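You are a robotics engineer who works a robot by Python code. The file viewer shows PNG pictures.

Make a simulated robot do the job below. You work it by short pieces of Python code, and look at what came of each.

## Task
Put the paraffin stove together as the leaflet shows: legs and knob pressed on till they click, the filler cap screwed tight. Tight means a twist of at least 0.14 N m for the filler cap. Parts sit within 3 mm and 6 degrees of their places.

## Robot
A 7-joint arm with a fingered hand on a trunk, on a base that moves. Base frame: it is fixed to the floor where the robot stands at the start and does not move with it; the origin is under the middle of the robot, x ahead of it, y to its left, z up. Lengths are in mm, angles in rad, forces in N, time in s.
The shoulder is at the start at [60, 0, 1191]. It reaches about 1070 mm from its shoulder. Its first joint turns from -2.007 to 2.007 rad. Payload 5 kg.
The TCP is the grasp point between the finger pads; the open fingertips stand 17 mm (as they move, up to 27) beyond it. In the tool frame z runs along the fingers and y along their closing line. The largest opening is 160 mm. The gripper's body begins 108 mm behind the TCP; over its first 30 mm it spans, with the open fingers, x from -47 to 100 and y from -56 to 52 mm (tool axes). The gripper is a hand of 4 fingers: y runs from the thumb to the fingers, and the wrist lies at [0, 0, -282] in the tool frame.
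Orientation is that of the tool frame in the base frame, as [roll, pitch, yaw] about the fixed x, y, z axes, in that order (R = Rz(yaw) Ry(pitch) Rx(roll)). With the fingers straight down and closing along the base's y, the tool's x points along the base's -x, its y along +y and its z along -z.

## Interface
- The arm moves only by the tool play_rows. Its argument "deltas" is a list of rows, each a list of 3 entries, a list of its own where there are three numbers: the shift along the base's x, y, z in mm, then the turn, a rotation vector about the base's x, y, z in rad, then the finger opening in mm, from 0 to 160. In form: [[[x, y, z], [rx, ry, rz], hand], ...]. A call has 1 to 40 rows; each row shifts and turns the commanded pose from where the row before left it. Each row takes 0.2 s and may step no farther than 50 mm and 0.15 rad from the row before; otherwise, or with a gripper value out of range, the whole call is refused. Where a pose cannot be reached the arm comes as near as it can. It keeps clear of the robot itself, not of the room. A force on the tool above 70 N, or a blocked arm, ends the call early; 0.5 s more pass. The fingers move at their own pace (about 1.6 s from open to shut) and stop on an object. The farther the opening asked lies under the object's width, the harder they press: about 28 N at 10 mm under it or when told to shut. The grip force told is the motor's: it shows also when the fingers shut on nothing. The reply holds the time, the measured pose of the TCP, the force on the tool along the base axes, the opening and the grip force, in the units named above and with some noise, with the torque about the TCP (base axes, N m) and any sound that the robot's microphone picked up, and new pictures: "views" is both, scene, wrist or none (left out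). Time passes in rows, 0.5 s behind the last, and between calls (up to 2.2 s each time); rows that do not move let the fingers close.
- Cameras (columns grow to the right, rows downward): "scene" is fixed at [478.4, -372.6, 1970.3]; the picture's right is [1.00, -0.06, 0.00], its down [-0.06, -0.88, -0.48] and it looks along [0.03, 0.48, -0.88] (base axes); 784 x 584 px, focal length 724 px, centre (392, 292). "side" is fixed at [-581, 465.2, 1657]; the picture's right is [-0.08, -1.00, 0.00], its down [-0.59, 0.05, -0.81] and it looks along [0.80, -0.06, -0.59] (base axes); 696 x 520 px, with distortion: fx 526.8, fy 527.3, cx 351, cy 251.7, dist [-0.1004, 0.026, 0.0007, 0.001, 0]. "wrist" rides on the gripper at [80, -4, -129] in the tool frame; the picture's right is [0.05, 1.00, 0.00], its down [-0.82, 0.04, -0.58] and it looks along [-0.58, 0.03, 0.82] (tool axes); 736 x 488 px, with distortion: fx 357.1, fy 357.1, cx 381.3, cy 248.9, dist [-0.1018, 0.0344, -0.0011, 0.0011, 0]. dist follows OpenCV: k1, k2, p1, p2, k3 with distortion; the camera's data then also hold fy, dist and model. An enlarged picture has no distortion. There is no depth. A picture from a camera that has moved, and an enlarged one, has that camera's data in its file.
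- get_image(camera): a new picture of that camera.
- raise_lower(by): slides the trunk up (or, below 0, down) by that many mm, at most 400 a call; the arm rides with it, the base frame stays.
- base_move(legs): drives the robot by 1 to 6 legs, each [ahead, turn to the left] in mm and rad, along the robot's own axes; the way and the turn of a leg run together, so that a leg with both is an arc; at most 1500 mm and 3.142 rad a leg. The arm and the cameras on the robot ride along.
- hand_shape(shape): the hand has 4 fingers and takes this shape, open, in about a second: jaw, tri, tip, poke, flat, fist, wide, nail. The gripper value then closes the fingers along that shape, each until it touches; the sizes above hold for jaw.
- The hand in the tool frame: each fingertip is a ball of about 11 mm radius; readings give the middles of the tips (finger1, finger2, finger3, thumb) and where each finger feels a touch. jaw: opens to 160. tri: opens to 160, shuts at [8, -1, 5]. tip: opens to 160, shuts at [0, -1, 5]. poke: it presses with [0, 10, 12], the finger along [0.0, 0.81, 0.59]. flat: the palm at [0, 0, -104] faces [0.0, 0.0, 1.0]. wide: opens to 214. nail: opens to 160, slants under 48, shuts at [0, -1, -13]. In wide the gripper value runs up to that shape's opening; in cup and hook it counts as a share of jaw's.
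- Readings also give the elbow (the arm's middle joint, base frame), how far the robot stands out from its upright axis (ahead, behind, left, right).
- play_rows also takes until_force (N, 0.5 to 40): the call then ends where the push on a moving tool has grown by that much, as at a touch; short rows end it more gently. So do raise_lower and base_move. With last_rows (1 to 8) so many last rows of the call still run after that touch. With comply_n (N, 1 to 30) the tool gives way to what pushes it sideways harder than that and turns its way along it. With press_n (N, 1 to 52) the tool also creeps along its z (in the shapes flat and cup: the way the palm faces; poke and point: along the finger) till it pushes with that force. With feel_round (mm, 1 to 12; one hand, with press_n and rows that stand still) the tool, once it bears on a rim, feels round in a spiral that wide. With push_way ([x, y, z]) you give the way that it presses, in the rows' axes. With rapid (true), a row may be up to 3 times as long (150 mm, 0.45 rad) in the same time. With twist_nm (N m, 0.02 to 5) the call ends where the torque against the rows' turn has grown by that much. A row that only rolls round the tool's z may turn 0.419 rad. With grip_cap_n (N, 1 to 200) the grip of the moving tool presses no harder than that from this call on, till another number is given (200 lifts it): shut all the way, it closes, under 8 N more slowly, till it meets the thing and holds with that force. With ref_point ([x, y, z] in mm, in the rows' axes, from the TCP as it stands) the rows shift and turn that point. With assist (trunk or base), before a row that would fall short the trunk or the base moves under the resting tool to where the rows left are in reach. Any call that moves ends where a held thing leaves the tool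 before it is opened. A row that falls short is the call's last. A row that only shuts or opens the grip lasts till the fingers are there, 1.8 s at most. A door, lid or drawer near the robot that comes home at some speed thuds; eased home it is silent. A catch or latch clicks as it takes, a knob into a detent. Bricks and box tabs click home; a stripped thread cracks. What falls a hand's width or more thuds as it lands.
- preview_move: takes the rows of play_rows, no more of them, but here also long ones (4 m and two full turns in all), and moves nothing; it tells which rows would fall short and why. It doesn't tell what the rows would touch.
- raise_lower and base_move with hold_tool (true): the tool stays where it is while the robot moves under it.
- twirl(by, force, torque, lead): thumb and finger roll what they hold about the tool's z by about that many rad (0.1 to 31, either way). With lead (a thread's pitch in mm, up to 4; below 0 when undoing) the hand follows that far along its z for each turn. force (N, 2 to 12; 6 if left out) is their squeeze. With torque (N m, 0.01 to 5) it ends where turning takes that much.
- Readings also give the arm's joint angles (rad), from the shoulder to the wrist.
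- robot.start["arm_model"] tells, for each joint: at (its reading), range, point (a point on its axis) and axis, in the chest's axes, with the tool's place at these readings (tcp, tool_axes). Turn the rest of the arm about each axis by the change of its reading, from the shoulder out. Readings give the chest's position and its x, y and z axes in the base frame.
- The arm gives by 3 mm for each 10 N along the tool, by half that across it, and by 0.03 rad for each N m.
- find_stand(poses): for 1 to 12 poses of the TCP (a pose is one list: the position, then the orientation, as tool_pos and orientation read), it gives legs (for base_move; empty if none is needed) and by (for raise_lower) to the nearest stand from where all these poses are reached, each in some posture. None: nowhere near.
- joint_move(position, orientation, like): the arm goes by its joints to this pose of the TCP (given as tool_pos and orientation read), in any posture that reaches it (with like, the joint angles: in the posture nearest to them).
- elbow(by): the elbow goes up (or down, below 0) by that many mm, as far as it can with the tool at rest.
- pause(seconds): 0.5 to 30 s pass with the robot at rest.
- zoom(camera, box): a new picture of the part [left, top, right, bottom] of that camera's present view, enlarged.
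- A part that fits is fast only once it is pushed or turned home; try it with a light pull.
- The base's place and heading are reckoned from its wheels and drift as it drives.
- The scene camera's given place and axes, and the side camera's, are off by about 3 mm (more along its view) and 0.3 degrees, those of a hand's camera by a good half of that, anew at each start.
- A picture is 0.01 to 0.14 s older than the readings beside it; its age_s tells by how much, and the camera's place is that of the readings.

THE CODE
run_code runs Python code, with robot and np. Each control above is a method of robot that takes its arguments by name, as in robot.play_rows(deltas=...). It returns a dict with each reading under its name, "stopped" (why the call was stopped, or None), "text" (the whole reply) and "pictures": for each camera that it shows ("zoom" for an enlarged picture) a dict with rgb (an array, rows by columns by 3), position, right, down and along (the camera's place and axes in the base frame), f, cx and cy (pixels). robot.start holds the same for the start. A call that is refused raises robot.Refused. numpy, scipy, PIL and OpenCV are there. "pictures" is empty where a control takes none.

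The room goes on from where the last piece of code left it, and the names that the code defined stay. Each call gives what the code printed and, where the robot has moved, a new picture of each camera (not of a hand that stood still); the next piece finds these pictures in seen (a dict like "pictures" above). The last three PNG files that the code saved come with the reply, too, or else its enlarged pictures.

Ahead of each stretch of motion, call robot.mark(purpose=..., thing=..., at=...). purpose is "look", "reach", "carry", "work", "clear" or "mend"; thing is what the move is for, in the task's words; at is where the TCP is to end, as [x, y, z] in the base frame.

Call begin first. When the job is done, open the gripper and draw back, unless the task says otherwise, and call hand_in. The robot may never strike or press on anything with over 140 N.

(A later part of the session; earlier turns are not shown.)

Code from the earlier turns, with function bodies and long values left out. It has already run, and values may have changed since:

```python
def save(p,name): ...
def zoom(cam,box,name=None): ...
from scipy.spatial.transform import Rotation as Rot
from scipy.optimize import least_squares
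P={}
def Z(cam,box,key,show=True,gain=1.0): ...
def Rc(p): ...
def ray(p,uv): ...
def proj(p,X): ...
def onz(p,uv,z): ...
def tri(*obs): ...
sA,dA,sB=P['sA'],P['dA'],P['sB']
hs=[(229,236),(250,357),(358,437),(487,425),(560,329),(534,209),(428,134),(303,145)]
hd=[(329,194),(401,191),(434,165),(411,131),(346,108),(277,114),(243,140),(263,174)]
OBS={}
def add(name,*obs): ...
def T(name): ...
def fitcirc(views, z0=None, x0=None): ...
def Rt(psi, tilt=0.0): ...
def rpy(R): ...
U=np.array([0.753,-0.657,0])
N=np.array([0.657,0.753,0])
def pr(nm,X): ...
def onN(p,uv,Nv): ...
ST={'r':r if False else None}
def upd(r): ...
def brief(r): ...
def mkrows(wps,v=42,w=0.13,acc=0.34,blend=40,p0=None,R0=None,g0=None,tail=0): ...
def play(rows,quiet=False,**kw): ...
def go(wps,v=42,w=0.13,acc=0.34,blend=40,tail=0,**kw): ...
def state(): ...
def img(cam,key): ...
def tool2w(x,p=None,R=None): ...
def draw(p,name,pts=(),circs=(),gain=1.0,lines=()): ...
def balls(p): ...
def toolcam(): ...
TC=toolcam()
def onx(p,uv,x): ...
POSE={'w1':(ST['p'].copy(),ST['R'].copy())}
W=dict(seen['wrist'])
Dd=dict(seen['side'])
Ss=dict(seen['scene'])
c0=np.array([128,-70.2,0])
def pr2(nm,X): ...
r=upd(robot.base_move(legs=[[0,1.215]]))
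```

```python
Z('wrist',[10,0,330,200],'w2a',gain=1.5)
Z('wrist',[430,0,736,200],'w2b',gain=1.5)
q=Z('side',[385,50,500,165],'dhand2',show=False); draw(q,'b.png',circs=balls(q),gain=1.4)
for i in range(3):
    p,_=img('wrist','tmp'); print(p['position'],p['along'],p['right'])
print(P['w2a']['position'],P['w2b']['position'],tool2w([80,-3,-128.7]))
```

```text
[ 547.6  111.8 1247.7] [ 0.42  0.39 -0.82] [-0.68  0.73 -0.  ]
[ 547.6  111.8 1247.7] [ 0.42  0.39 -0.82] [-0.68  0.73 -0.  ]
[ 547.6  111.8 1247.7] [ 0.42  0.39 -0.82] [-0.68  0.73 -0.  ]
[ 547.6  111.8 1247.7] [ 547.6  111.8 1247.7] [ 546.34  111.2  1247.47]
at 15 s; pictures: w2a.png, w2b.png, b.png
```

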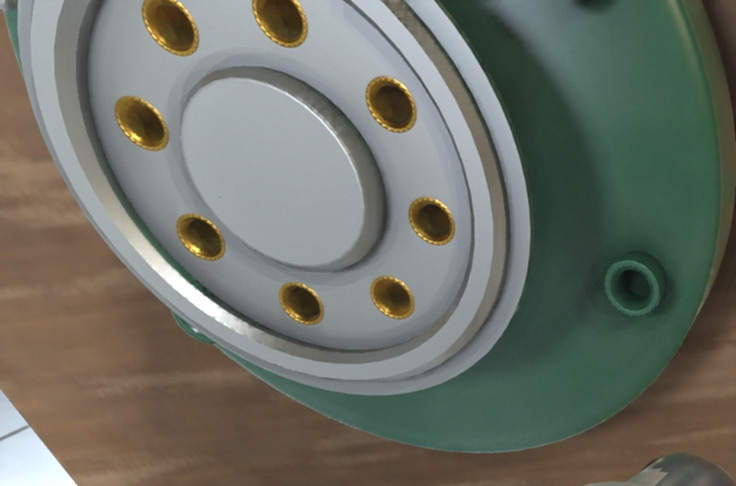

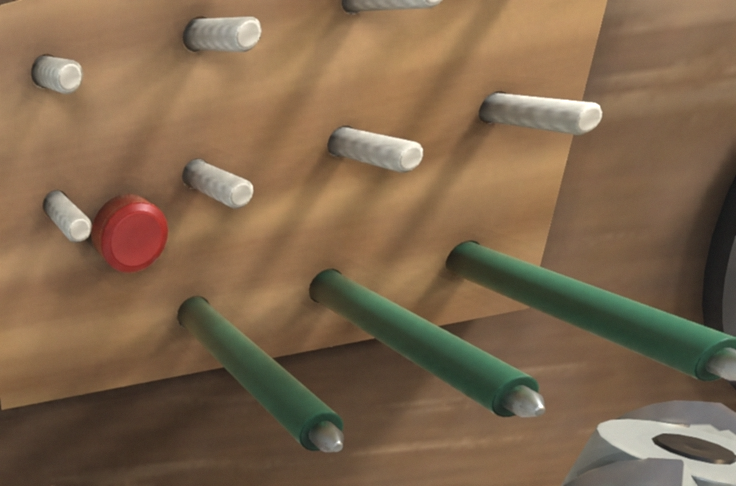

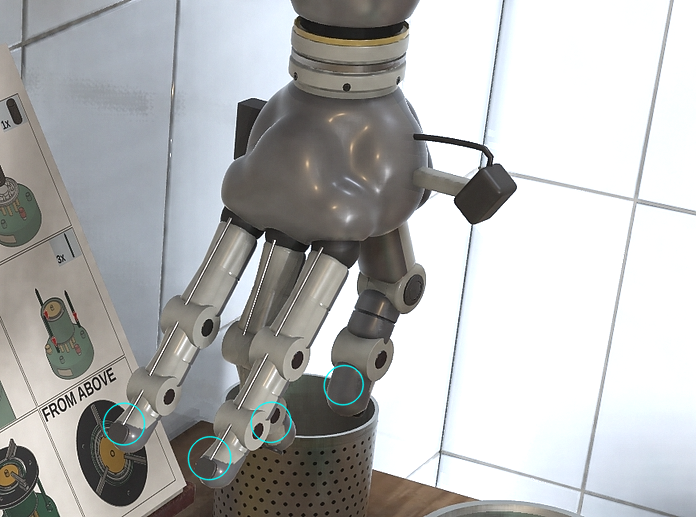

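```python
def match(key,uvs,names):
    Xs={n:(PT[n] if n in PT else T(n)[0]) for n in names}
    for uv in uvs:
        d={n:np.linalg.norm(proj(C(key),X)-uv) for n,X in Xs.items()}; n=min(d,key=d.get)
        print(key,n,uv,np.round(proj(C(key),Xs[n])-uv,1)); add(n,(key,uv))
PT={}
CORR={'scene':np.zeros(6),'side':np.zeros(6),'wrist':np.zeros(6),'drift':np.zeros(3)}
OLD={'w0','w0z','w1','w1z'}
def corr(p,CR=None,old=False):
    CR=CORR if CR is None else CR
    c=CR[p['cam']]; M=Rc(p); q=dict(p)
    pos=np.array(p['position'],float)+M.T@c[:3]; M=(M.T@Rot.from_rotvec(c[3:]).as_matrix()).T
    if old:
        d=CR['drift']; Rz=Rot.from_euler('z',d[2]).as_matrix(); pos=Rz@(pos-[125,-70,0])+[125+d[0],-70+d[1],0]; M=M@Rz.T
    if 'dpose' in p:
        pos=pos+p['dpose'][:3]; M=M@Rot.from_rotvec(p['dpose'][3:]).as_matrix().T
    q['position']=pos;q['right'],q['down'],q['along']=M; return q
def C(key): return corr(P[key],old=key in OLD)
P['S0']['cam']='scene';P['D0']['cam']='side'
for i in (0,1,4): PT['h%d'%i]=tri((sA,hs[i]),(dA,hd[i]))[0]
add('knob',('dC',(371,240)))
H=['h%d'%i for i in range(8)]; WK=['w%d'%i for i in range(8)]
match('w2a',[(171,26),(391,104),(432,221),(392,297),(301,303),(201,237),(141,123)],H)
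match('w2a',[(633,288)],['sockB']); match('w2a',[(273,175)],['boss'])
match('w2b',[(69,77),(248,33),(80,229),(241,195),(411,156),(590,116)],WK)
match('w2b',[(138,238)],['knob']); match('w2b',[(338,445),(541,407)],['leg1','leg2'])
match('w1z',[(303,327),(293,375),(331,406)],H); match('w1z',[(457,141)],['neck']); match('w1z',[(550,265)],['sockB']); match('w1z',[(174,347)],['spindle'])
match('w0z',[(198,360)],['spindle']);  match('w0z',[(295,195)],['sockA'])
```

```text
w2a h2 (171, 26) [-1.7 -3.6]
w2a h0 (391, 104) [-5.4 -2.9]
w2a h7 (432, 221) [-4.4 -4.2]
w2a h6 (392, 297) [-4.  -4.6]
w2a h5 (301, 303) [-2.8 -4.3]
w2a h4 (201, 237) [-5.  -4.2]
w2a h3 (141, 123) [-1.2 -4.1]
w2a sockB (633, 288) [-5.  -6.9]
w2a boss (273, 175) [-0.9 -1.6]
w2b w7 (69, 77) [-10.3  -3.6]
w2b w6 (248, 33) [-11.9  -3.1]
w2b w3 (80, 229) [-10.7  -4.3]
w2b w2 (241, 195) [-10.7  -5.9]
w2b w1 (411, 156) [-13.2  -3.2]
w2b w0 (590, 116) [-16.6  -1.4]
w2b knob (138, 238) [-11.4  -2.7]
w2b leg2 (338, 445) [-14.1  -6. ]
w2b leg1 (541, 407) [-16.5  -3.5]
w1z h2 (303, 327) [-13.5  -4.1]
w1z h3 (293, 375) [-12.1  -4.8]
w1z h4 (331, 406) [-13.1  -3.5]
w1z neck (457, 141) [-16.2  -1.2]
w1z sockB (550, 265) [-11.4  -2.5]
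w1z spindle (174, 347) [-10.6  -5.6]
w0z spindle (198, 360) [-9.4 -2.4]
w0z sockA (295, 195) [-11.9   0.9]
at 15 s; pictures: none, as the robot has not moved
```

```python
GROUPS=[H,WK,['leg0','leg1','leg2'],['rh0','rh1','rh2'],['s%d%s'%(i,c) for i in range(3) for c in 'abcd'],['sockA','sockB','sockC'],['trayA','trayB']]
TOOLOBS=[]  # (key,uv,Xworld,sigma_mm)
ZPRIOR={}
def BA(verbose=True,perpose=0.35):
    names=[n for n in OBS if len(OBS[n])>1]
    for n in names:
        if n not in PT: PT[n]=tri(*[(C(k),uv) for k,uv in OBS[n]])[0]
    keys=sorted({k for n in names for k,_ in OBS[n]}|{o[0] for o in TOOLOBS})
    poses=sorted({tuple(np.round(P[k]['position'],1)) for k in keys if P[k]['cam']=='wrist'})
    pidx={k:poses.index(tuple(np.round(P[k]['position'],1))) for k in keys if P[k]['cam']=='wrist'}
    byk={k:[(names.index(n),uv) for n in names for kk,uv in OBS[n] if kk==k] for k in keys}
    sc=np.array([1,1,1,1e-3,1e-3,1e-3])
    def unpack(x):
        CR={'scene':x[0:6]*sc,'side':x[6:12]*sc,'wrist':x[12:18]*sc,'drift':x[18:21]*[1,1,1e-3]}
        return CR,x[21:21+6*len(poses)].reshape(-1,6)*sc,x[21+6*len(poses):].reshape(-1,3)
    def res(x,det=False):
        CR,DP,X=unpack(x);out=[];D={}
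        for k in keys:
            p=dict(P[k]); p.pop('dpose',None)
            if k in pidx: p['dpose']=DP[pidx[k]]
            q=corr(p,CR,k in OLD)
            if byk[k]:
                e=np.atleast_2d(proj(q,X[[i for i,_ in byk[k]]]))-np.array([uv for _,uv in byk[k]]); out.append(e.ravel()/1.0); D[k]=e
            for kk,uv,Xw,sg in TOOLOBS:
                if kk==k:
                    dist=np.linalg.norm(Xw-q['position']); e=(proj(q,Xw)-uv)*dist/q['f']; out.append(e/sg); D[k+'_tool']=e
        for c,(a,b) in dict(scene=(4,0.006),side=(4,0.006),wrist=(1.8,0.003)).items(): out.append(CR[c]/[a,a,a,b,b,b])
        out.append(CR['drift']/[3,3,0.005]); out.append((DP/[perpose,perpose,perpose,0.0008,0.0008,0.0008]).ravel())
        for g in GROUPS:
            z=np.array([X[names.index(n),2] for n in g if n in names]); 
            if len(z)>1: out.append((z-z.mean())/0.15)
        for n,(z,s) in ZPRIOR.items(): out.append([(X[names.index(n),2]-z)/s])
        if det: return D
        return np.concatenate(out)
    x0=np.concatenate([CORR['scene']/sc,CORR['side']/sc,CORR['wrist']/sc,CORR['drift']/[1,1,1e-3],np.zeros(6*len(poses))]+[PT[n] for n in names])
    s=least_squares(res,x0,loss='soft_l1',f_scale=2.0)
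    CR,DP,X=unpack(s.x); CORR.update(CR)
    for n,x in zip(names,X): PT[n]=x
    for k in pidx: P[k]['dpose']=DP[pidx[k]]
    cov=np.linalg.inv(s.jac.T@s.jac); sd=np.sqrt(np.diag(cov))
    if verbose:
        for i,c in enumerate(['scene','side','wrist']): print(c,CORR[c]/sc,'sd',sd[6*i:6*i+6])
        print('drift',CORR['drift']/[1,1,1e-3]); print('rms',{k:round(float(np.sqrt((e**2).mean())),1) for k,e in res(s.x,True).items()})
    global SD; SD=dict(zip(names,sd[21+6*len(poses):].reshape(-1,3)))
BA()
for n in ['knob','cap','neck','spindle','boss','sockA','sockB','w0','w3','w7','leg2','h0','h4','spr','rh0']: print(n,PT[n],SD[n])
```

```text
scene [-1.35  1.23 -0.42  1.08 -2.04 -0.89] sd [2.63 2.42 2.54 1.83 2.25 1.97]
side [-3.92 -0.03  0.4   3.38 -0.36 -0.05] sd [2.99 2.53 2.94 1.57 2.03 1.8 ]
wrist [-0.45  0.2   0.04  2.77  0.64  0.43] sd [1.56 1.56 1.65 2.21 1.84 1.84]
drift [ 0.63 -1.49 -2.53]
rms {'dA': 0.6, 'dC': 0.4, 'dE': 0.5, 'dF': 0.2, 'dG': 0.3, 'sA': 0.8, 'sB': 0.8, 'sC': 0.6, 'sD': 0.5, 'sE': 0.3, 'sF': 0.2, 'sG': 0.3, 'w0z': 1.5, 'w1z': 0.5, 'w2a': 0.6, 'w2b': 0.5}
knob [528.03 234.41 888.91] [1.81 1.7  2.19]
cap [474.53 132.88 863.67] [1.76 1.66 2.2 ]
neck [592.91  24.64 925.61] [1.83 1.7  2.11]
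spindle [ 731.68 -105.98  930.99] [2.05 1.87 2.16]
boss [700.29  -1.26 973.11] [1.94 1.76 2.03]
sockA [626.58 -78.97 921.73] [1.89 1.79 2.11]
sockB [667.67 102.56 921.79] [1.95 1.73 2.11]
w0 [395.06 308.37 920.04] [1.75 1.72 2.06]
w3 [542.69 204.92 920.03] [1.79 1.67 2.06]
w7 [514.11 163.99 920.02] [1.75 1.64 2.06]
leg2 [ 528.23  288.47 1013.98] [1.74 1.7  1.93]
h0 [658.17  15.01 963.83] [1.87 1.72 2.02]
h4 [742.52 -16.77 963.82] [2.02 1.8  2.02]
spr [914.87 215.18 862.91] [2.57 2.03 2.42]
rh0 [234.56 625.7  851.21] [2.1  2.23 2.33]
at 15 s; pictures: none, as the robot has not moved
```

```python
def finger_pts(x,tipy,tipz=6,thumb=False,idle=False):
    a=(abs(tipy)-31)/(90.6-31)
    if idle: J=[(35,-105),(75,-63),(103,-33.6),(122.5,-13)]
    elif not thumb: J=[(35,-105),(60+11*a,-54-5.7*a),(47.5+36*a,-14.7-6.3*a),(tipy,tipz)]
    else:
        a=(abs(tipy)-34.6)/(93-34.6); J=[(-38,-105),(-63.8-4*a,-54.5-3*a),(-43.5-42.7*a,-18.3),(tipy,4)]
    out=[]; rad=[14,14.5,13,11] if thumb else [13,13.5,12.5,11]
    for i in range(3):
        for s in np.linspace(0,1,7)[:-1]:
            out.append((x,J[i][0]+(J[i+1][0]-J[i][0])*s,J[i][1]+(J[i+1][1]-J[i][1])*s,rad[i]+(rad[i+1]-rad[i])*s))
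    out.append((x,J[3][0],J[3][1],11)); return out
def hand(opening,shape='tip'):
    parts={}
    parts['f2']=finger_pts(0,opening/2+10); parts['th']=finger_pts(0,-opening/2-13,thumb=True)
    for nm,x in (('f1',30),('f3',-30)): parts[nm]=finger_pts(x,opening/2+10,idle=shape in('tip','nail'))
    parts['palm']=[(x,y,z,15) for x in np.linspace(-33,33,6) for y in np.linspace(-41,38,6) for z in (-119,-135,-152)]
    parts['cam']=[(85,-4,-130,23),(60,-4,-135,10)]
    parts['wrist']=[(0,0,z,45) for z in (-190,-220,-250)]+[(0,0,-282,65)]
    return {k:np.array(v,float) for k,v in parts.items()}
def sdcyl(Pn,c,r,z0,z1):
    dr=np.hypot(Pn[:,0]-c[0],Pn[:,1]-c[1])-r; dz=np.maximum(z0-Pn[:,2],Pn[:,2]-z1)
    return np.where((dr<0)&(dz<0),np.maximum(dr,dz),np.hypot(np.maximum(dr,0),np.maximum(dz,0)))
def clear(p,R,opening,obst,shape='tip',top=3):
    res=[]
    for k,S in hand(opening,shape).items():
        Pn=np.array(p)+S[:,:3]@R.T
        for nm,(c,r,z0,z1) in obst.items(): res.append((round(float((sdcyl(Pn,c,r,z0,z1)-S[:,3]).min()),1),k,nm))
    return sorted(res)[:top]
def trayobs():
    o={w:(PT[w],4.8,860,PT[w][2]) for w in WK}
    o.update({l:(PT[l],7,860,PT[l][2]) for l in ['leg0','leg1','leg2']}); return o
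k=PT['knob']
for psi in (-35,-42,-50,-57):
    for tilt in (-10,-15,-20,-25):
        R=Rt(psi,tilt); p=np.array([k[0],k[1],k[2]-9])-R@np.array([0,-1.5,5])
        cs=sorted(sum([clear(p+[0,0,dz],R,38,trayobs(),top=2) for dz in (0,20,40,60,80,100)],[]))
        print(psi,tilt,cs[:3])
```

```text
-35 -10 [(-1.5, 'palm', 'leg2'), (-1.4, 'f1', 'leg2'), (-1.4, 'f1', 'leg2')]
-35 -15 [(2.2, 'th', 'w7'), (7.1, 'f1', 'leg2'), (7.1, 'f1', 'leg2')]
-35 -20 [(-1.3, 'th', 'w7'), (10.5, 'th', 'w7'), (14.3, 'th', 'w3')]
-35 -25 [(-4.7, 'th', 'w7'), (8.3, 'th', 'w7'), (13.1, 'th', 'w3')]
-42 -10 [(3.1, 'palm', 'leg2'), (4.4, 'f1', 'leg2'), (4.4, 'f1', 'leg2')]
-42 -15 [(7.4, 'th', 'w7'), (13.1, 'f1', 'leg2'), (13.1, 'f1', 'leg2')]
-42 -20 [(3.0, 'th', 'w7'), (13.6, 'th', 'w7'), (15.7, 'th', 'w2')]
-42 -25 [(-1.5, 'th', 'w7'), (10.7, 'th', 'w7'), (15.7, 'th', 'w2')]
-50 -10 [(8.7, 'palm', 'leg2'), (9.3, 'th', 'w6'), (10.7, 'f1', 'leg2')]
-50 -15 [(11.6, 'th', 'w2'), (11.6, 'th', 'w2'), (11.6, 'th', 'w2')]
-50 -20 [(10.0, 'th', 'w7'), (11.6, 'th', 'w2'), (11.6, 'th', 'w2')]
-50 -25 [(5.4, 'th', 'w7'), (11.7, 'th', 'w2'), (11.7, 'th', 'w2')]
-57 -10 [(4.2, 'th', 'w6'), (7.9, 'th', 'w2'), (7.9, 'th', 'w2')]
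-57 -15 [(6.4, 'th', 'w6'), (7.9, 'th', 'w2'), (7.9, 'th', 'w2')]
-57 -20 [(8.0, 'th', 'w2'), (8.0, 'th', 'w2'), (8.0, 'th', 'w2')]
-57 -25 [(8.1, 'th', 'w2'), (8.1, 'th', 'w2'), (8.1, 'th', 'w2')]
at 15 s; pictures: none, as the robot has not moved
```

```python
Z('scene',[515,185,645,282],'sLR',gain=1.6)
Z('scene',[305,85,435,182],'sLL',gain=1.6)
Z('side',[255,160,371,247],'dLL',gain=1.5)
```

```text
at 15 s; pictures: sLR.png, sLL.png, dLL.png
```

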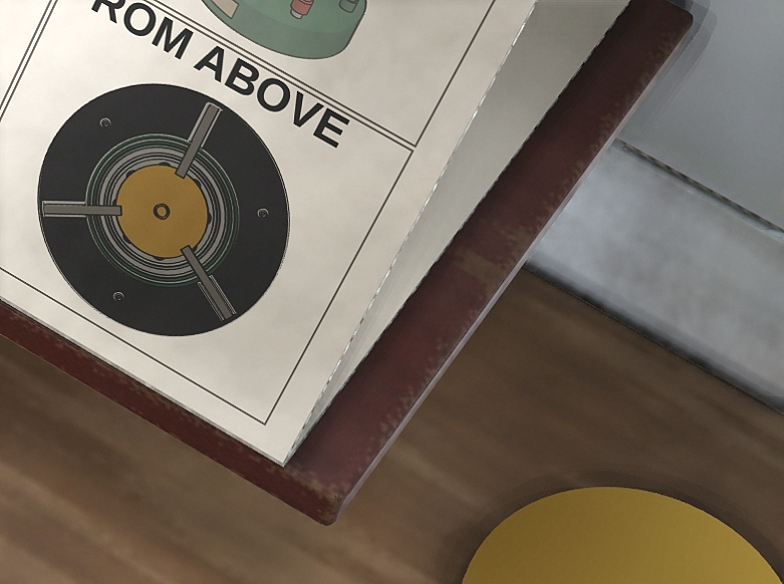

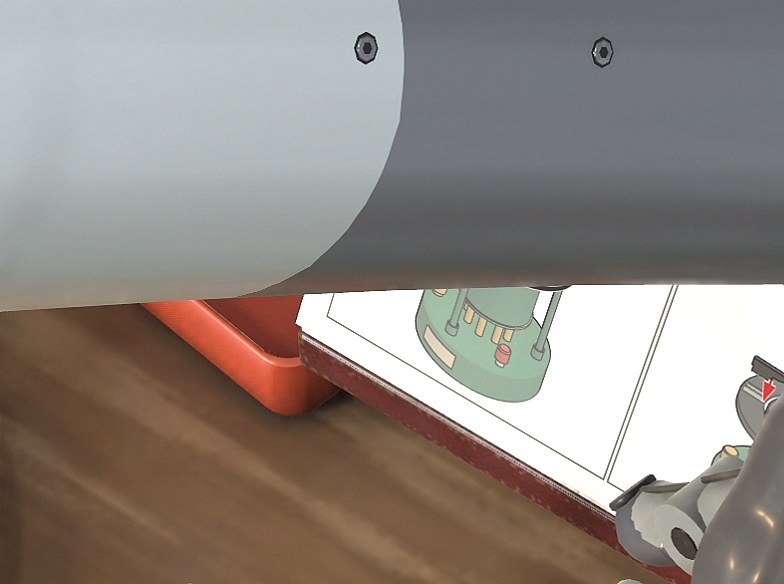

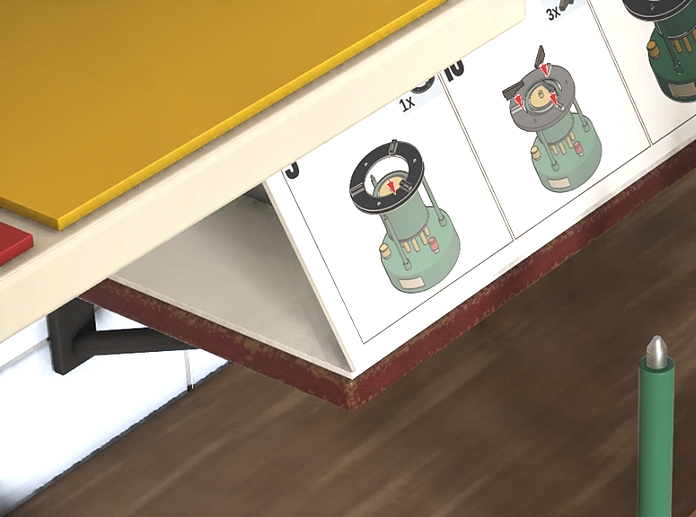

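```python
for nm,a,b in [('L top',('sLL',(300,333)),('dLL',(352,381))),('L bot',('sLL',(299,358)),('dLL',(352,410))),('R top',('sLR',(333,508)),('dF',(273,247))),('R bot',('sLR',(330,526)),('dF',(272,270))),('leaf R',('sLR',(287,462)),('dF',(261,246)))]:
    X,e=tri((C(a[0]),a[1]),(C(b[0]),b[1])); pr(nm+str(e),X)
pr('ledge back',onz(C('sLR'),(692,14),985))
pr('table back',onz(C('sLR'),(530,268),840)); pr('table back',onz(C('sLR'),(783,410),840))
pr('leaf top',tri((C('S0'),(657,84)),(C('D0'),(366,59)))[0])
pr('shelf corner',tri((C('S0'),(275,68)),(C('D0'),(343,155)))[0])
pr('knob',PT['knob'])
R=Rt(-49,-15); p=np.array([k[0],k[1],k[2]-9])-R@np.array([0,-1.5,5])
for nm,S in hand(38).items():
    Pn=p+S[:,:3]@R.T; i=np.argmax(Pn@N+S[:,3]); print(nm,(Pn@N+S[:,3]).max().round(),Pn[i])
```

```text
L top[0.13, 0.13] [463. 475. 978.] U 36 N 662
L bot[0.32, 0.32] [462. 476. 966.] U 35 N 662
R top[0.8, 0.8] [795. 192. 977.] U 473 N 667
R bot[0.11, 0.11] [797. 192. 965.] U 474 N 668
leaf R[0.35, 0.35] [783. 201. 984.] U 457 N 665
ledge back [921. 338. 985.] U 471 N 860
table back [915. 350. 840.] U 459 N 865
table back [981. 294. 840.] U 546 N 866
leaf top [ 876.  315. 1245.] U 453 N 813
shelf corner [ 355.  414. 1209.] U -4 N 545
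knob [528. 234. 889.] U 244 N 523
f2 595.0 [584.15 263.03 936.71]
th 504.0 [505.18 214.2  880.87]
f1 661.0 [605.66 334.11 905.06]
f3 653.0 [643.68 290.38 889.53]
palm 577.0 [ 557.98  260.16 1008.22]
cam 550.0 [ 495.2   268.36 1032.31]
wrist 580.0 [ 577.89  179.33 1157.13]
at 15 s; pictures: none, as the robot has not moved
```

```python
def sdbox(Pn,lo,hi):
    Q=np.stack([Pn@U,Pn@N,Pn[:,2]],1); d=np.maximum(np.array(lo)-Q,Q-np.array(hi))
    return np.linalg.norm(np.maximum(d,0),axis=1)+np.minimum(d.max(1),0)
def sdleaf(Pn):
    a=Pn@N-664;b=Pn[:,2]-982; s=a*0.496+b*0.868; t=a*0.868-b*0.496; uu=Pn@U
    d=np.stack([np.maximum(-s,s-303),np.maximum(-t,t-150),np.maximum(30-uu,uu-458)],1)
    return np.linalg.norm(np.maximum(d,0),axis=1)+np.minimum(d.max(1),0)
ROOM={'ledge':lambda X:sdbox(X,[33,663,964],[475,870,980]),'leaf':sdleaf,'shelf':lambda X:sdbox(X,[-1500,543,1180],[0,870,1215]),'wall':lambda X:862-X@N,'high':lambda X:sdbox(X,[-500,450,1520],[1200,870,1700]),'table':lambda X:X[:,2]-840}
def clear(p,R,opening,obst,shape='tip',top=3,skip=()):
    res=[]
    for k_,S in hand(opening,shape).items():
        Pn=np.array(p)+S[:,:3]@R.T
        for nm,o in list(obst.items())+list(ROOM.items()):
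            if nm in skip: continue
            d=o(Pn) if callable(o) else sdcyl(Pn,*o)
            res.append((round(float((d-S[:,3]).min()),1),k_,nm))
    return sorted(res)[:top]
def pathclear(rows,obst,shape='tip',p0=None,R0=None,top=4,skip=()):
    p=(ST['p'] if p0 is None else np.array(p0,float)).copy();R=ST['R'] if R0 is None else R0;best={}
    for i,(d,rv,g) in enumerate(rows):
        for h in range(3):
            p=p+np.array(d)/3;R=Rot.from_rotvec(np.array(rv)/3).as_matrix()@R
            for c,a,b in clear(p,R,g,obst,shape,top=6,skip=skip):
                if (a,b) not in best or c<best[(a,b)][0]: best[(a,b)]=(c,i)
    return sorted([(v[0],v[1])+k_ for k_,v in best.items()])[:top]
Rk=Rt(-49,-15); pk=np.array([k[0],k[1],k[2]-9])-Rk@np.array([0,-1.5,5])
rows=mkrows([(pk-N*22+U*15+[0,0,150],Rk,40),(pk-N*16+[0,0,55],Rk,40)],blend=50)
print(len(rows),pathclear(rows,trayobs()))
print(robot.preview_move(deltas=rows)['text'])
```

```text
18 [(17.6, 17, 'f1', 'leg2'), (18.2, 17, 'th', 'w6'), (18.7, 17, 'f1', 'ledge'), (20.8, 16, 'f1', 'leaf')]
every row is in reach
fingertips at the last pose, as now bent (base frame): [[595.0, 322.0, 961.0], [542.0, 244.0, 935.0], [633.0, 278.0, 945.0], [493.0, 201.0, 937.0]]
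at 15 s; pictures: scene, wrist, side
```

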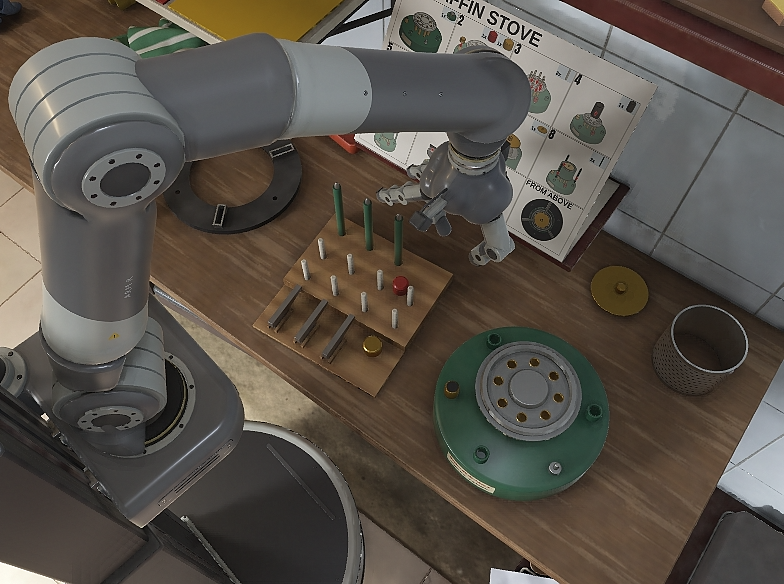

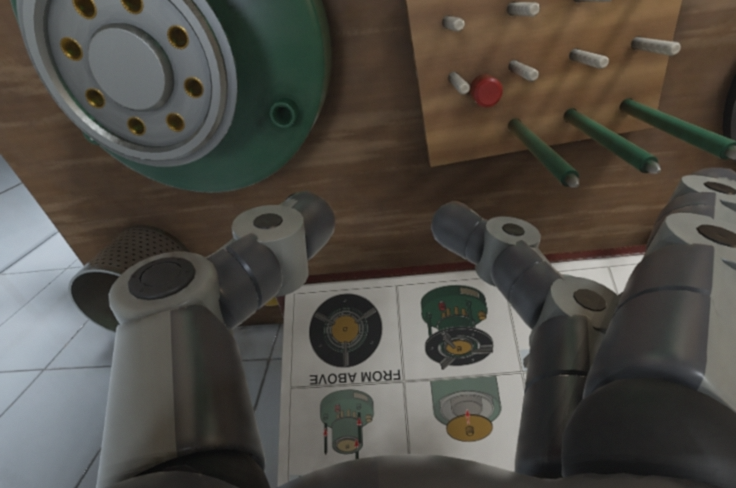

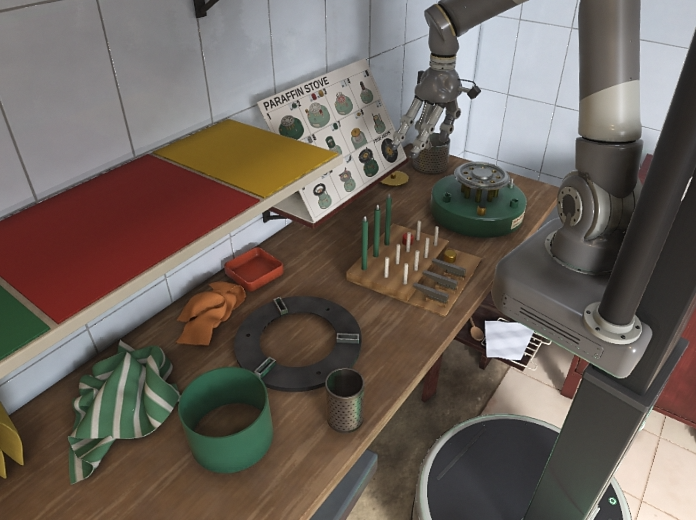

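```python
robot.mark(purpose='reach',thing='knob',at=[float(x) for x in pk])
r=play(rows)
print('target',pk-N*16+[0,0,55])
def zoomat(cam,X,half,key,show=True,gain=1.3):
    base={'scene':P['S0'],'side':P['D0']}.get(cam)
    if base is None: base,_=img('wrist','tmp')
    uv=proj(corr(base),X); Wd,Hh=base['rgb'].shape[1],base['rgb'].shape[0]; hh=half*Hh/Wd
    cx=np.clip(uv[0],half,Wd-half);cy=np.clip(uv[1],hh,Hh-hh)
    return Z(cam,[cx-half,cy-hh,cx+half,cy+hh],key,show=show,gain=gain)
zoomat('wrist',PT['knob']+[0,0,20],170,'w3a')
print(P['w3a']['position'],tool2w([80,-3.5,-128.7]))
q=zoomat('side',PT['knob']+[0,0,50],70,'d3',show=False); draw(C('d3'),'b.png',circs=balls(q),gain=1.4)
```

```text
t 18.7 pos [520.3, 223.4, 941.0] psi -49.1 z [-0.17  0.2  -0.96] F [0.5, -0.6, -0.1] M [0.01, 0.03, 0.01] w 40.3 ff 0.0 stop None
    fingertips: [[29.8, 124.5, -14.8], [-0.5, 31.1, 5.9], [-29.7, 125.2, -15.6], [-0.6, -32.7, 4.2]]
    joint angles: [0.389, 0.445, 0.176, 2.138, 0.105, 0.756, -0.684]
    joints allow a turn about the tool's z of: [5.585, -3.142]
    stops so far: 1
target [519.5  222.37 939.74]
[ 487.7  255.2 1085.3] [ 489.01  254.04 1086.11]
at 19 s; pictures: scene, wrist, side, w3a.png, b.png
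```

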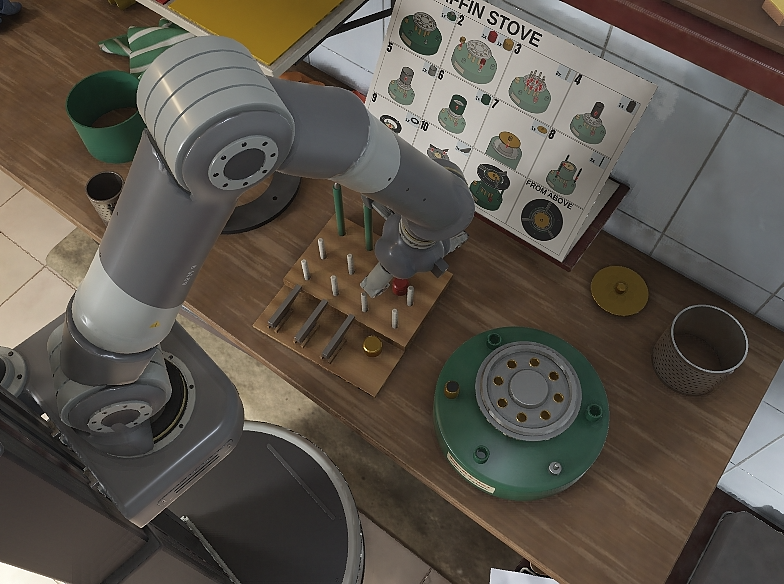

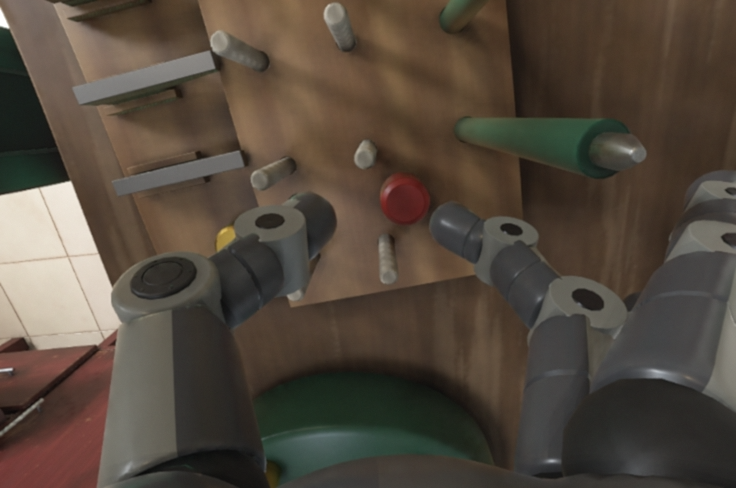

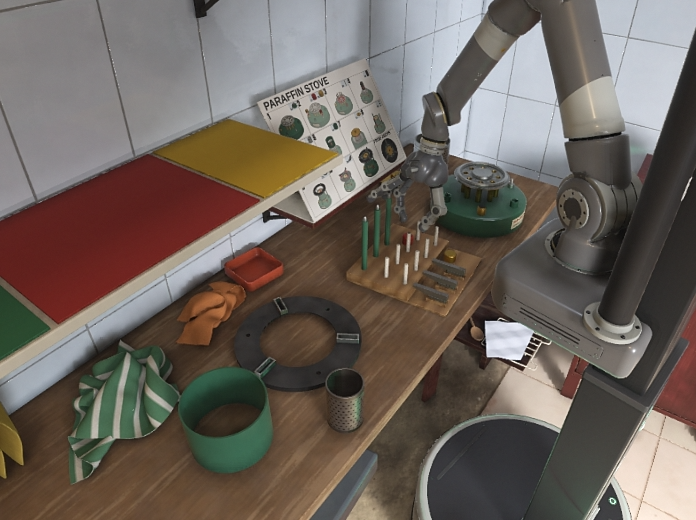

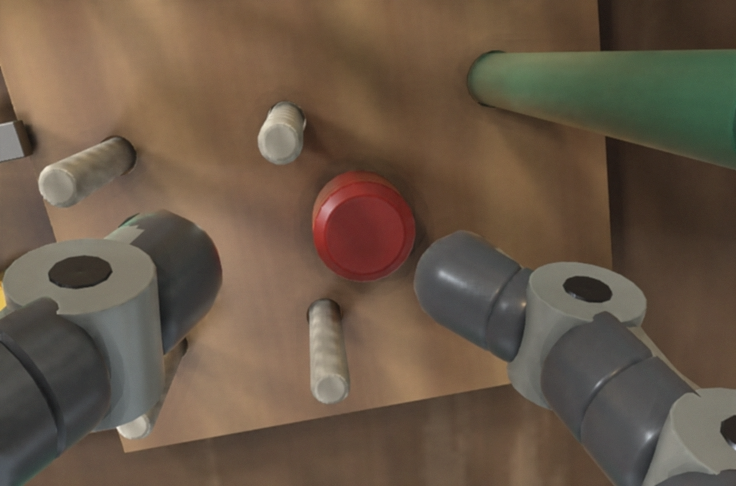

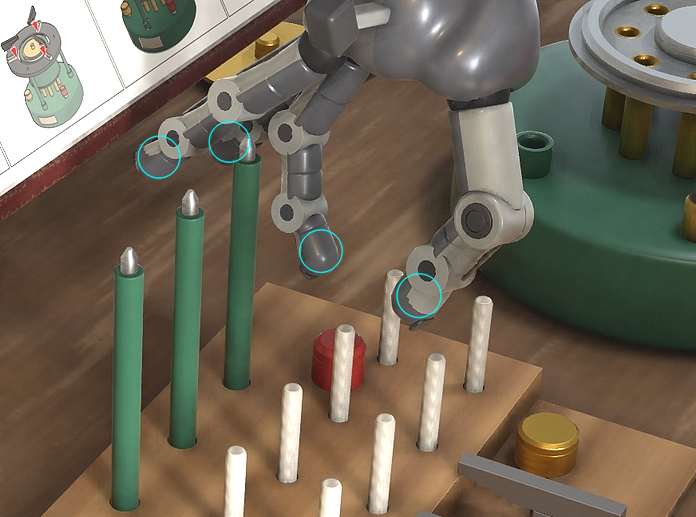

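```python
rr=robot.get_image(camera='wrist'); print(rr['text'],rr['taken'], rr['pictures']['wrist']['position'], seen['wrist']['position'])
print(ST['R'].T@(P['w3a']['position']-ST['p']), Rc(P['w3a'])@ST['R'])
print(np.round(Rc(TC),4))
r=state(); brief(r)
p,_=img('wrist','w3'); print(p['position'],ST['R'].T@(p['position']-ST['p']), Rot.from_matrix(Rc(p)@ST['R']@Rc(TC).T).as_rotvec()*1000)
Z('wrist',[60,0,400,226],'w3b',gain=1.3)
Z('wrist',[440,60,700,232],'w3c',gain=1.3)
```

```text
taken  [ 487.7  255.2 1085.3] [ 487.7  255.2 1085.3]
[  81.46   -3.73 -127.46] [[ 0.05  1.   -0.  ]
 [-0.82  0.04 -0.58]
 [-0.58  0.03  0.82]]
[[ 0.05  1.   -0.  ]
 [-0.82  0.04 -0.58]
 [-0.58  0.03  0.82]]
t 19.2 pos [520.3, 223.2, 941.2] psi -49.0 z [-0.17  0.2  -0.97] F [0.4, 0.1, -0.1] M [0.03, -0.01, 0.01] w 40.3 ff 0.1 stop None
    mean force: [0.21, -0.38, -0.3]
    fingertips: [[29.8, 124.5, -14.8], [-0.5, 31.1, 5.9], [-29.7, 125.2, -15.6], [-0.6, -32.7, 4.2]]
    joint angles: [0.389, 0.445, 0.176, 2.138, 0.105, 0.754, -0.684]
    stops so far: 1
[ 487.6  255.  1085.5] [  81.15   -3.58 -127.69] [-2.22  0.13 -2.39]
at 19 s; pictures: scene, wrist, side, w3b.png, w3c.png
```

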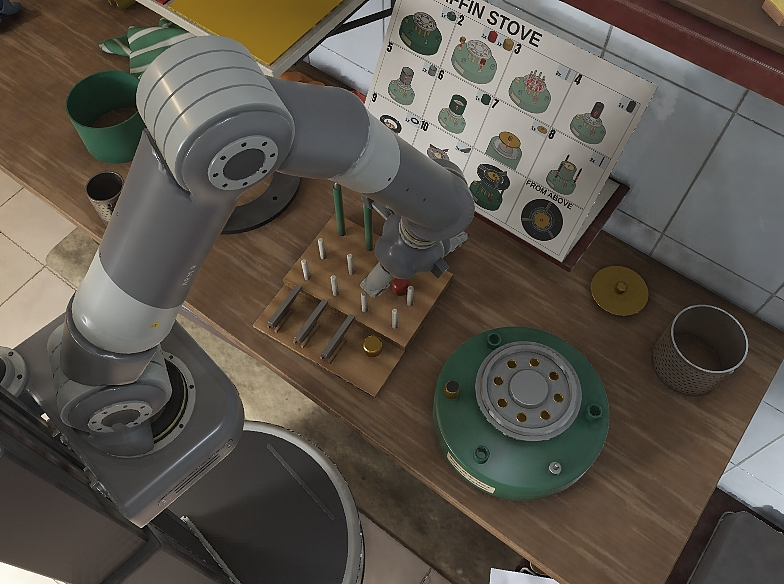

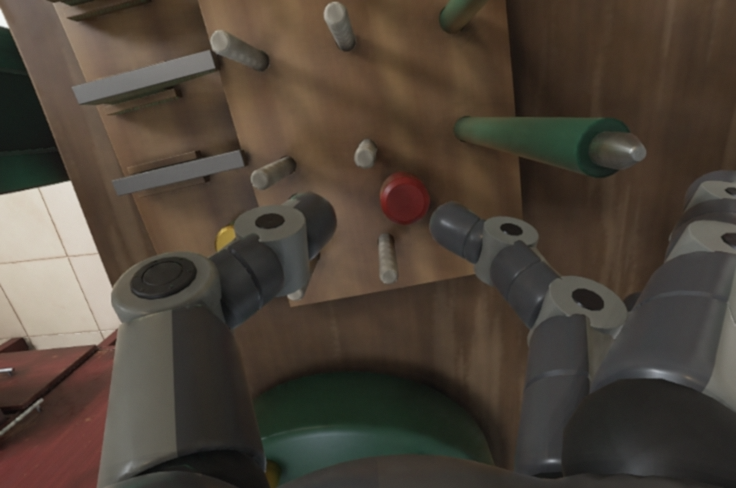

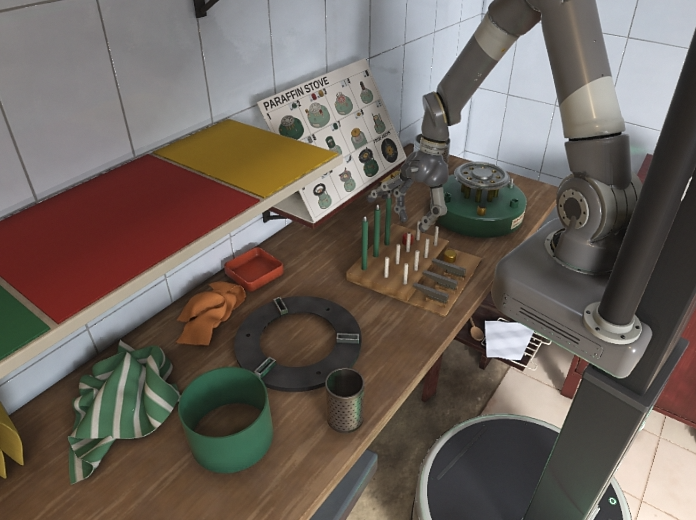

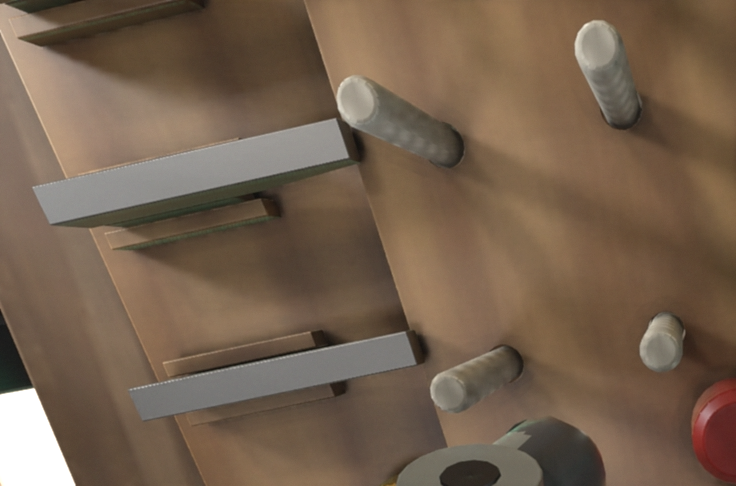

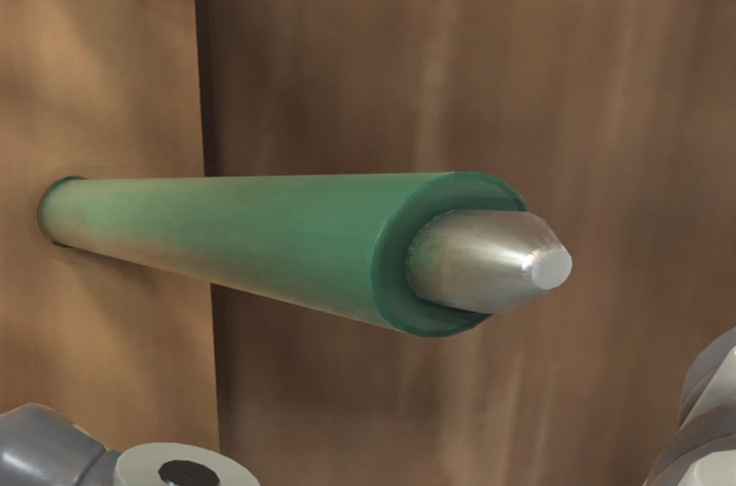

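```python
match('w3a',[(279,142),(330,388),(58,187)],WK); match('w3a',[(365,234)],['knob'])
match('w3b',[(355,100),(596,45),(448,393),(659,352)],WK)
SS=['s%d%s'%(i,c) for i in range(3) for c in 'abcd']
match('w3b',[(337,118),(351,158),(32,186),(49,224),(407,331),(417,364),(129,388),(141,420)],SS)
match('w3c',[(551,269)],['leg2'])
BA(perpose=0.5)
for kx in ['w0z','w1z','w2a','w3a','w3b']: print(kx,P[kx]['dpose']*[1,1,1,1e3,1e3,1e3])
for n in ['knob','cap','neck','spindle','boss','sockA','sockB','w0','w3','w7','leg2','h0','h4','spr','rh0']: print(n,PT[n],SD[n])
```

```text
w3a w2 (279, 142) [-5.4 -6.9]
w3a w3 (330, 388) [-4.7 -4. ]
w3a w6 (58, 187) [-7.5 -6.3]
w3a knob (365, 234) [-6.2 -4.6]
w3b w5 (355, 100) [-6.9 -5.8]
w3b w1 (596, 45) [-6.5 -6.1]
w3b w6 (448, 393) [-5.8 -4.9]
w3b w2 (659, 352) [-4.1 -7.4]
w3b s1a (337, 118) [-5.2 -2.1]
w3b s1b (351, 158) [-6.  -1.1]
w3b s1c (32, 186) [-5.7 -1.8]
w3b s1d (49, 224) [-5.1 -0.3]
w3b s2a (407, 331) [-5.1 -2.2]
w3b s2b (417, 364) [-4.2 -1.1]
w3b s2c (129, 388) [-7.3 -1.1]
w3b s2d (141, 420) [-4.3 -0.5]
w3c leg2 (551, 269) [-12.3 -26.2]
scene [-1.2   1.85 -1.08  1.39 -1.32  0.08] sd [2.37 2.1  2.3  1.7  1.99 1.86]
side [-3.49  0.    1.03  4.21 -0.5   1.79] sd [2.63 2.2  2.65 1.44 1.89 1.64]
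wrist [-1.16 -0.47 -0.22 -0.69 -0.11 -0.21] sd [0.64 0.93 1.45 1.68 1.54 1.8 ]
drift [ 0.54 -0.46 -4.07]
rms {'dA': 0.7, 'dC': 0.4, 'dE': 0.5, 'dF': 0.4, 'dG': 0.4, 'sA': 0.9, 'sB': 0.8, 'sC': 0.8, 'sD': 0.5, 'sE': 0.4, 'sF': 0.4, 'sG': 0.3, 'w0z': 1.5, 'w1z': 0.6, 'w2a': 0.6, 'w2b': 0.7, 'w3a': 0.3, 'w3b': 0.4, 'w3c': 0.2}
w0z [ 0.14  0.18  0.13  0.33 -0.11 -0.14]
w1z [-0.12 -0.19 -0.3  -0.14  0.34 -0.03]
w2a [ 0.04 -0.04  0.18 -0.04  0.29 -0.52]
w3a [-0.11 -0.01  0.09 -0.03  0.07 -0.03]
w3b [ 0.05  0.05 -0.11 -0.49 -0.29  0.87]
knob [529.24 234.02 889.06] [0.56 0.61 1.94]
cap [475.45 132.52 863.71] [0.68 0.68 1.97]
neck [593.68  24.09 925.55] [0.75 0.72 1.94]
spindle [ 732.43 -106.74  931.01] [1.   0.92 2.04]
boss [701.1   -1.97 973.15] [0.81 0.76 1.91]
sockA [627.29 -79.57 921.67] [0.87 0.86 1.95]
sockB [668.65 101.98 921.74] [0.78 0.69 1.95]
w0 [396.22 307.98 920.23] [0.69 0.74 1.82]
w3 [543.6  204.41 920.23] [0.55 0.6  1.82]
w7 [515.08 163.52 920.21] [0.58 0.62 1.83]
leg2 [ 529.31  287.67 1014.48] [0.52 0.64 1.74]
h0 [658.99  14.37 963.87] [0.73 0.72 1.89]
h4 [743.37 -17.52 963.88] [0.87 0.81 1.89]
spr [915.99 214.29 863.33] [1.28 1.02 2.25]
rh0 [236.07 625.66 851.53] [1.23 1.35 2.  ]
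at 19 s; pictures: none, as the robot has not moved
```

```python
MP=np.array([80.1,-3.6,-128.6]); MR=Rc(robot.start['pictures']['wrist'])@Rt(0)   # rows: cam axes in tool frame
def sync(key='tmp'):
    p,_=img('wrist',key); R=Rc(p).T@MR; pos=np.array(p['position'])-R@MP
    ST['p']=pos;ST['R']=R; return pos,R
def psitilt(R):
    return np.degrees(np.arctan2(-R[0,1],R[1,1])),np.degrees(np.arcsin(-R[2,0])),np.degrees(np.arcsin(R[2,1]))
print(sync()[0],psitilt(ST['R']))
q=Z('wrist',[270,150,500,300],'w3d',show=False); c=C('w3d')
draw(c,'a.png',circs=balls(c)+[(PT['knob'],10),(PT['knob']-[0,0,2],13),(PT['knob']-[0,0,25],13)],gain=1.5,pts=[tool2w([0,-0.8,5])])
```

```text
[519.35 224.65 940.45] (np.float64(-49.02411138341859), np.float64(-15.14092972303724), np.float64(0.18542495327839076))
at 19 s; pictures: a.png
```

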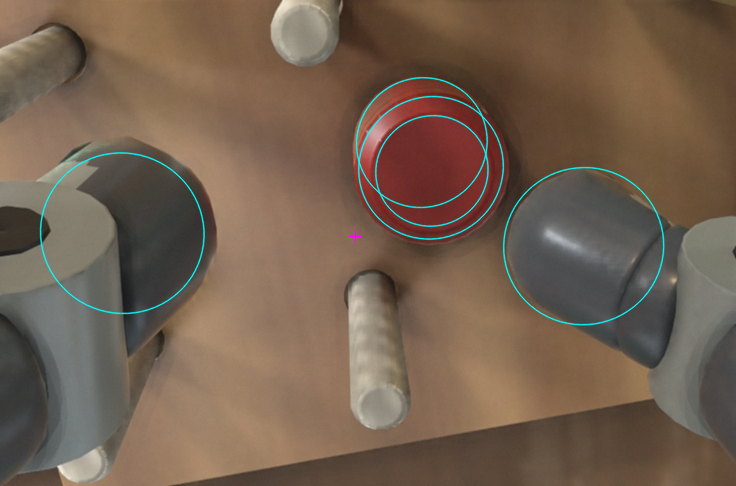

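```python
PIN=np.array([-0.4,-0.3,5.0])
k=PT['knob']; pk=np.array([k[0],k[1],k[2]-8.5])-Rk@PIN
rows=mkrows([(pk+[0,0,26],Rk,40),(pk,Rk,40)],v=16,blend=12,acc=0.5)
print(len(rows),pathclear(rows,trayobs()))
r=play(rows)
print(sync()[0]-pk)
q=Z('wrist',[270,150,500,300],'w4',show=False); c=C('w4')
draw(c,'a.png',circs=balls(c)+[(PT['knob'],10),(PT['knob']-[0,0,2],14),(PT['knob']-[0,0,25],14)],gain=1.5,pts=[tool2w(PIN)])
```

```text
6 [(12.1, 3, 'th', 'w2'), (12.3, 5, 'th', 'w6'), (14.0, 5, 'th', 'w7'), (14.5, 5, 'cam', 'leg2')]
t 20.8 pos [530.1, 231.1, 885.8] psi -49.0 z [-0.17  0.19 -0.97] F [0.2, 0.6, -0.5] M [0.01, 0.01, -0.01] w 40.3 ff 0.0 stop None
    fingertips: [[29.8, 124.5, -14.8], [-0.5, 31.1, 5.9], [-29.7, 125.2, -15.6], [-0.6, -32.7, 4.2]]
    joint angles: [0.375, 0.592, 0.171, 2.091, 0.129, 0.642, -0.665]
    joints allow a turn about the tool's z of: [5.411, -3.316]
    stops so far: 1
[-0.61 -1.16  0.68]
at 21 s; pictures: scene, wrist, side, a.png
```

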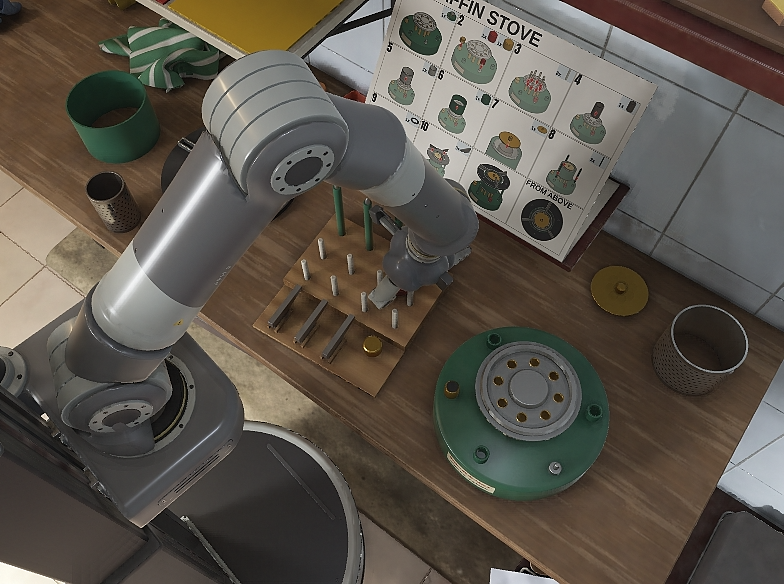

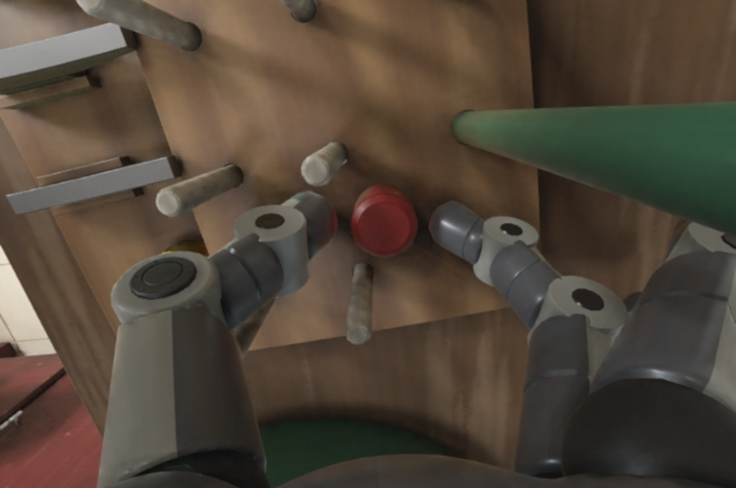

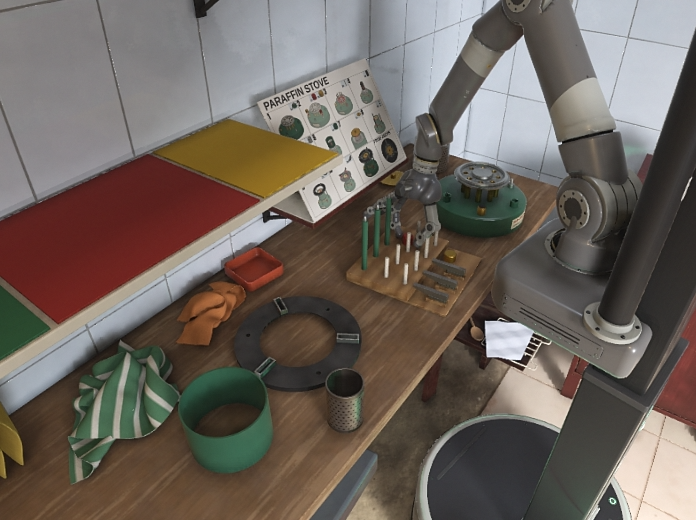

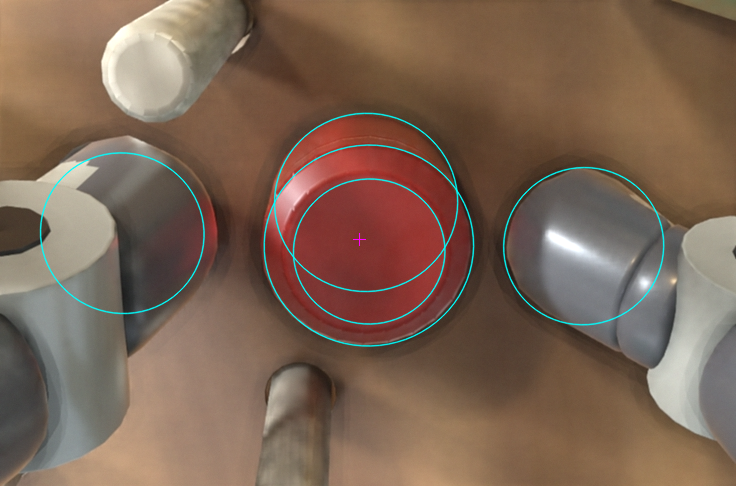

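```python
def zr(g,n=1): return [[[0,0,0],[0,0,0],float(g)] for _ in range(n)]
def row(d,g,rv=(0,0,0)): return [[float(x) for x in d],[float(x) for x in rv],float(g)]
r=play([row(pk-ST['p'],36)]+zr(16,2))
sync(); print(ST['p']-pk)
q=Z('wrist',[300,165,470,278],'w5',show=False); c=C('w5')
draw(c,'a.png',circs=balls(c)+[(PT['knob'],10),(PT['knob']-[0,0,2],14),(PT['knob']-[0,0,25],14)],gain=1.5,pts=[tool2w(PIN)])
```

```text
t 22.3 pos [530.8, 231.7, 885.0] psi -49.0 z [-0.17  0.19 -0.97] F [-1.2, 1.0, 0.6] M [-0.01, 0.03, -0.01] w 26.4 ff 22.7 stop None
    mean force: [-0.33, -0.44, 1.05]
    fingertips: [[30.2, 105.5, -1.3], [-0.1, 20.2, 4.8], [-29.8, 105.2, -1.1], [0.2, -24.9, 2.6]]
    touch: [-, [1.3, 13.5, 4.5], -, [0.0, -15.9, 4.3]]
    joint angles: [0.372, 0.595, 0.171, 2.087, 0.127, 0.642, -0.661]
    joints allow a turn about the tool's z of: [5.411, -3.316]
    stops so far: 1
[ 0.31 -0.62 -0.61]
at 22 s; pictures: scene, wrist, side, a.png
```

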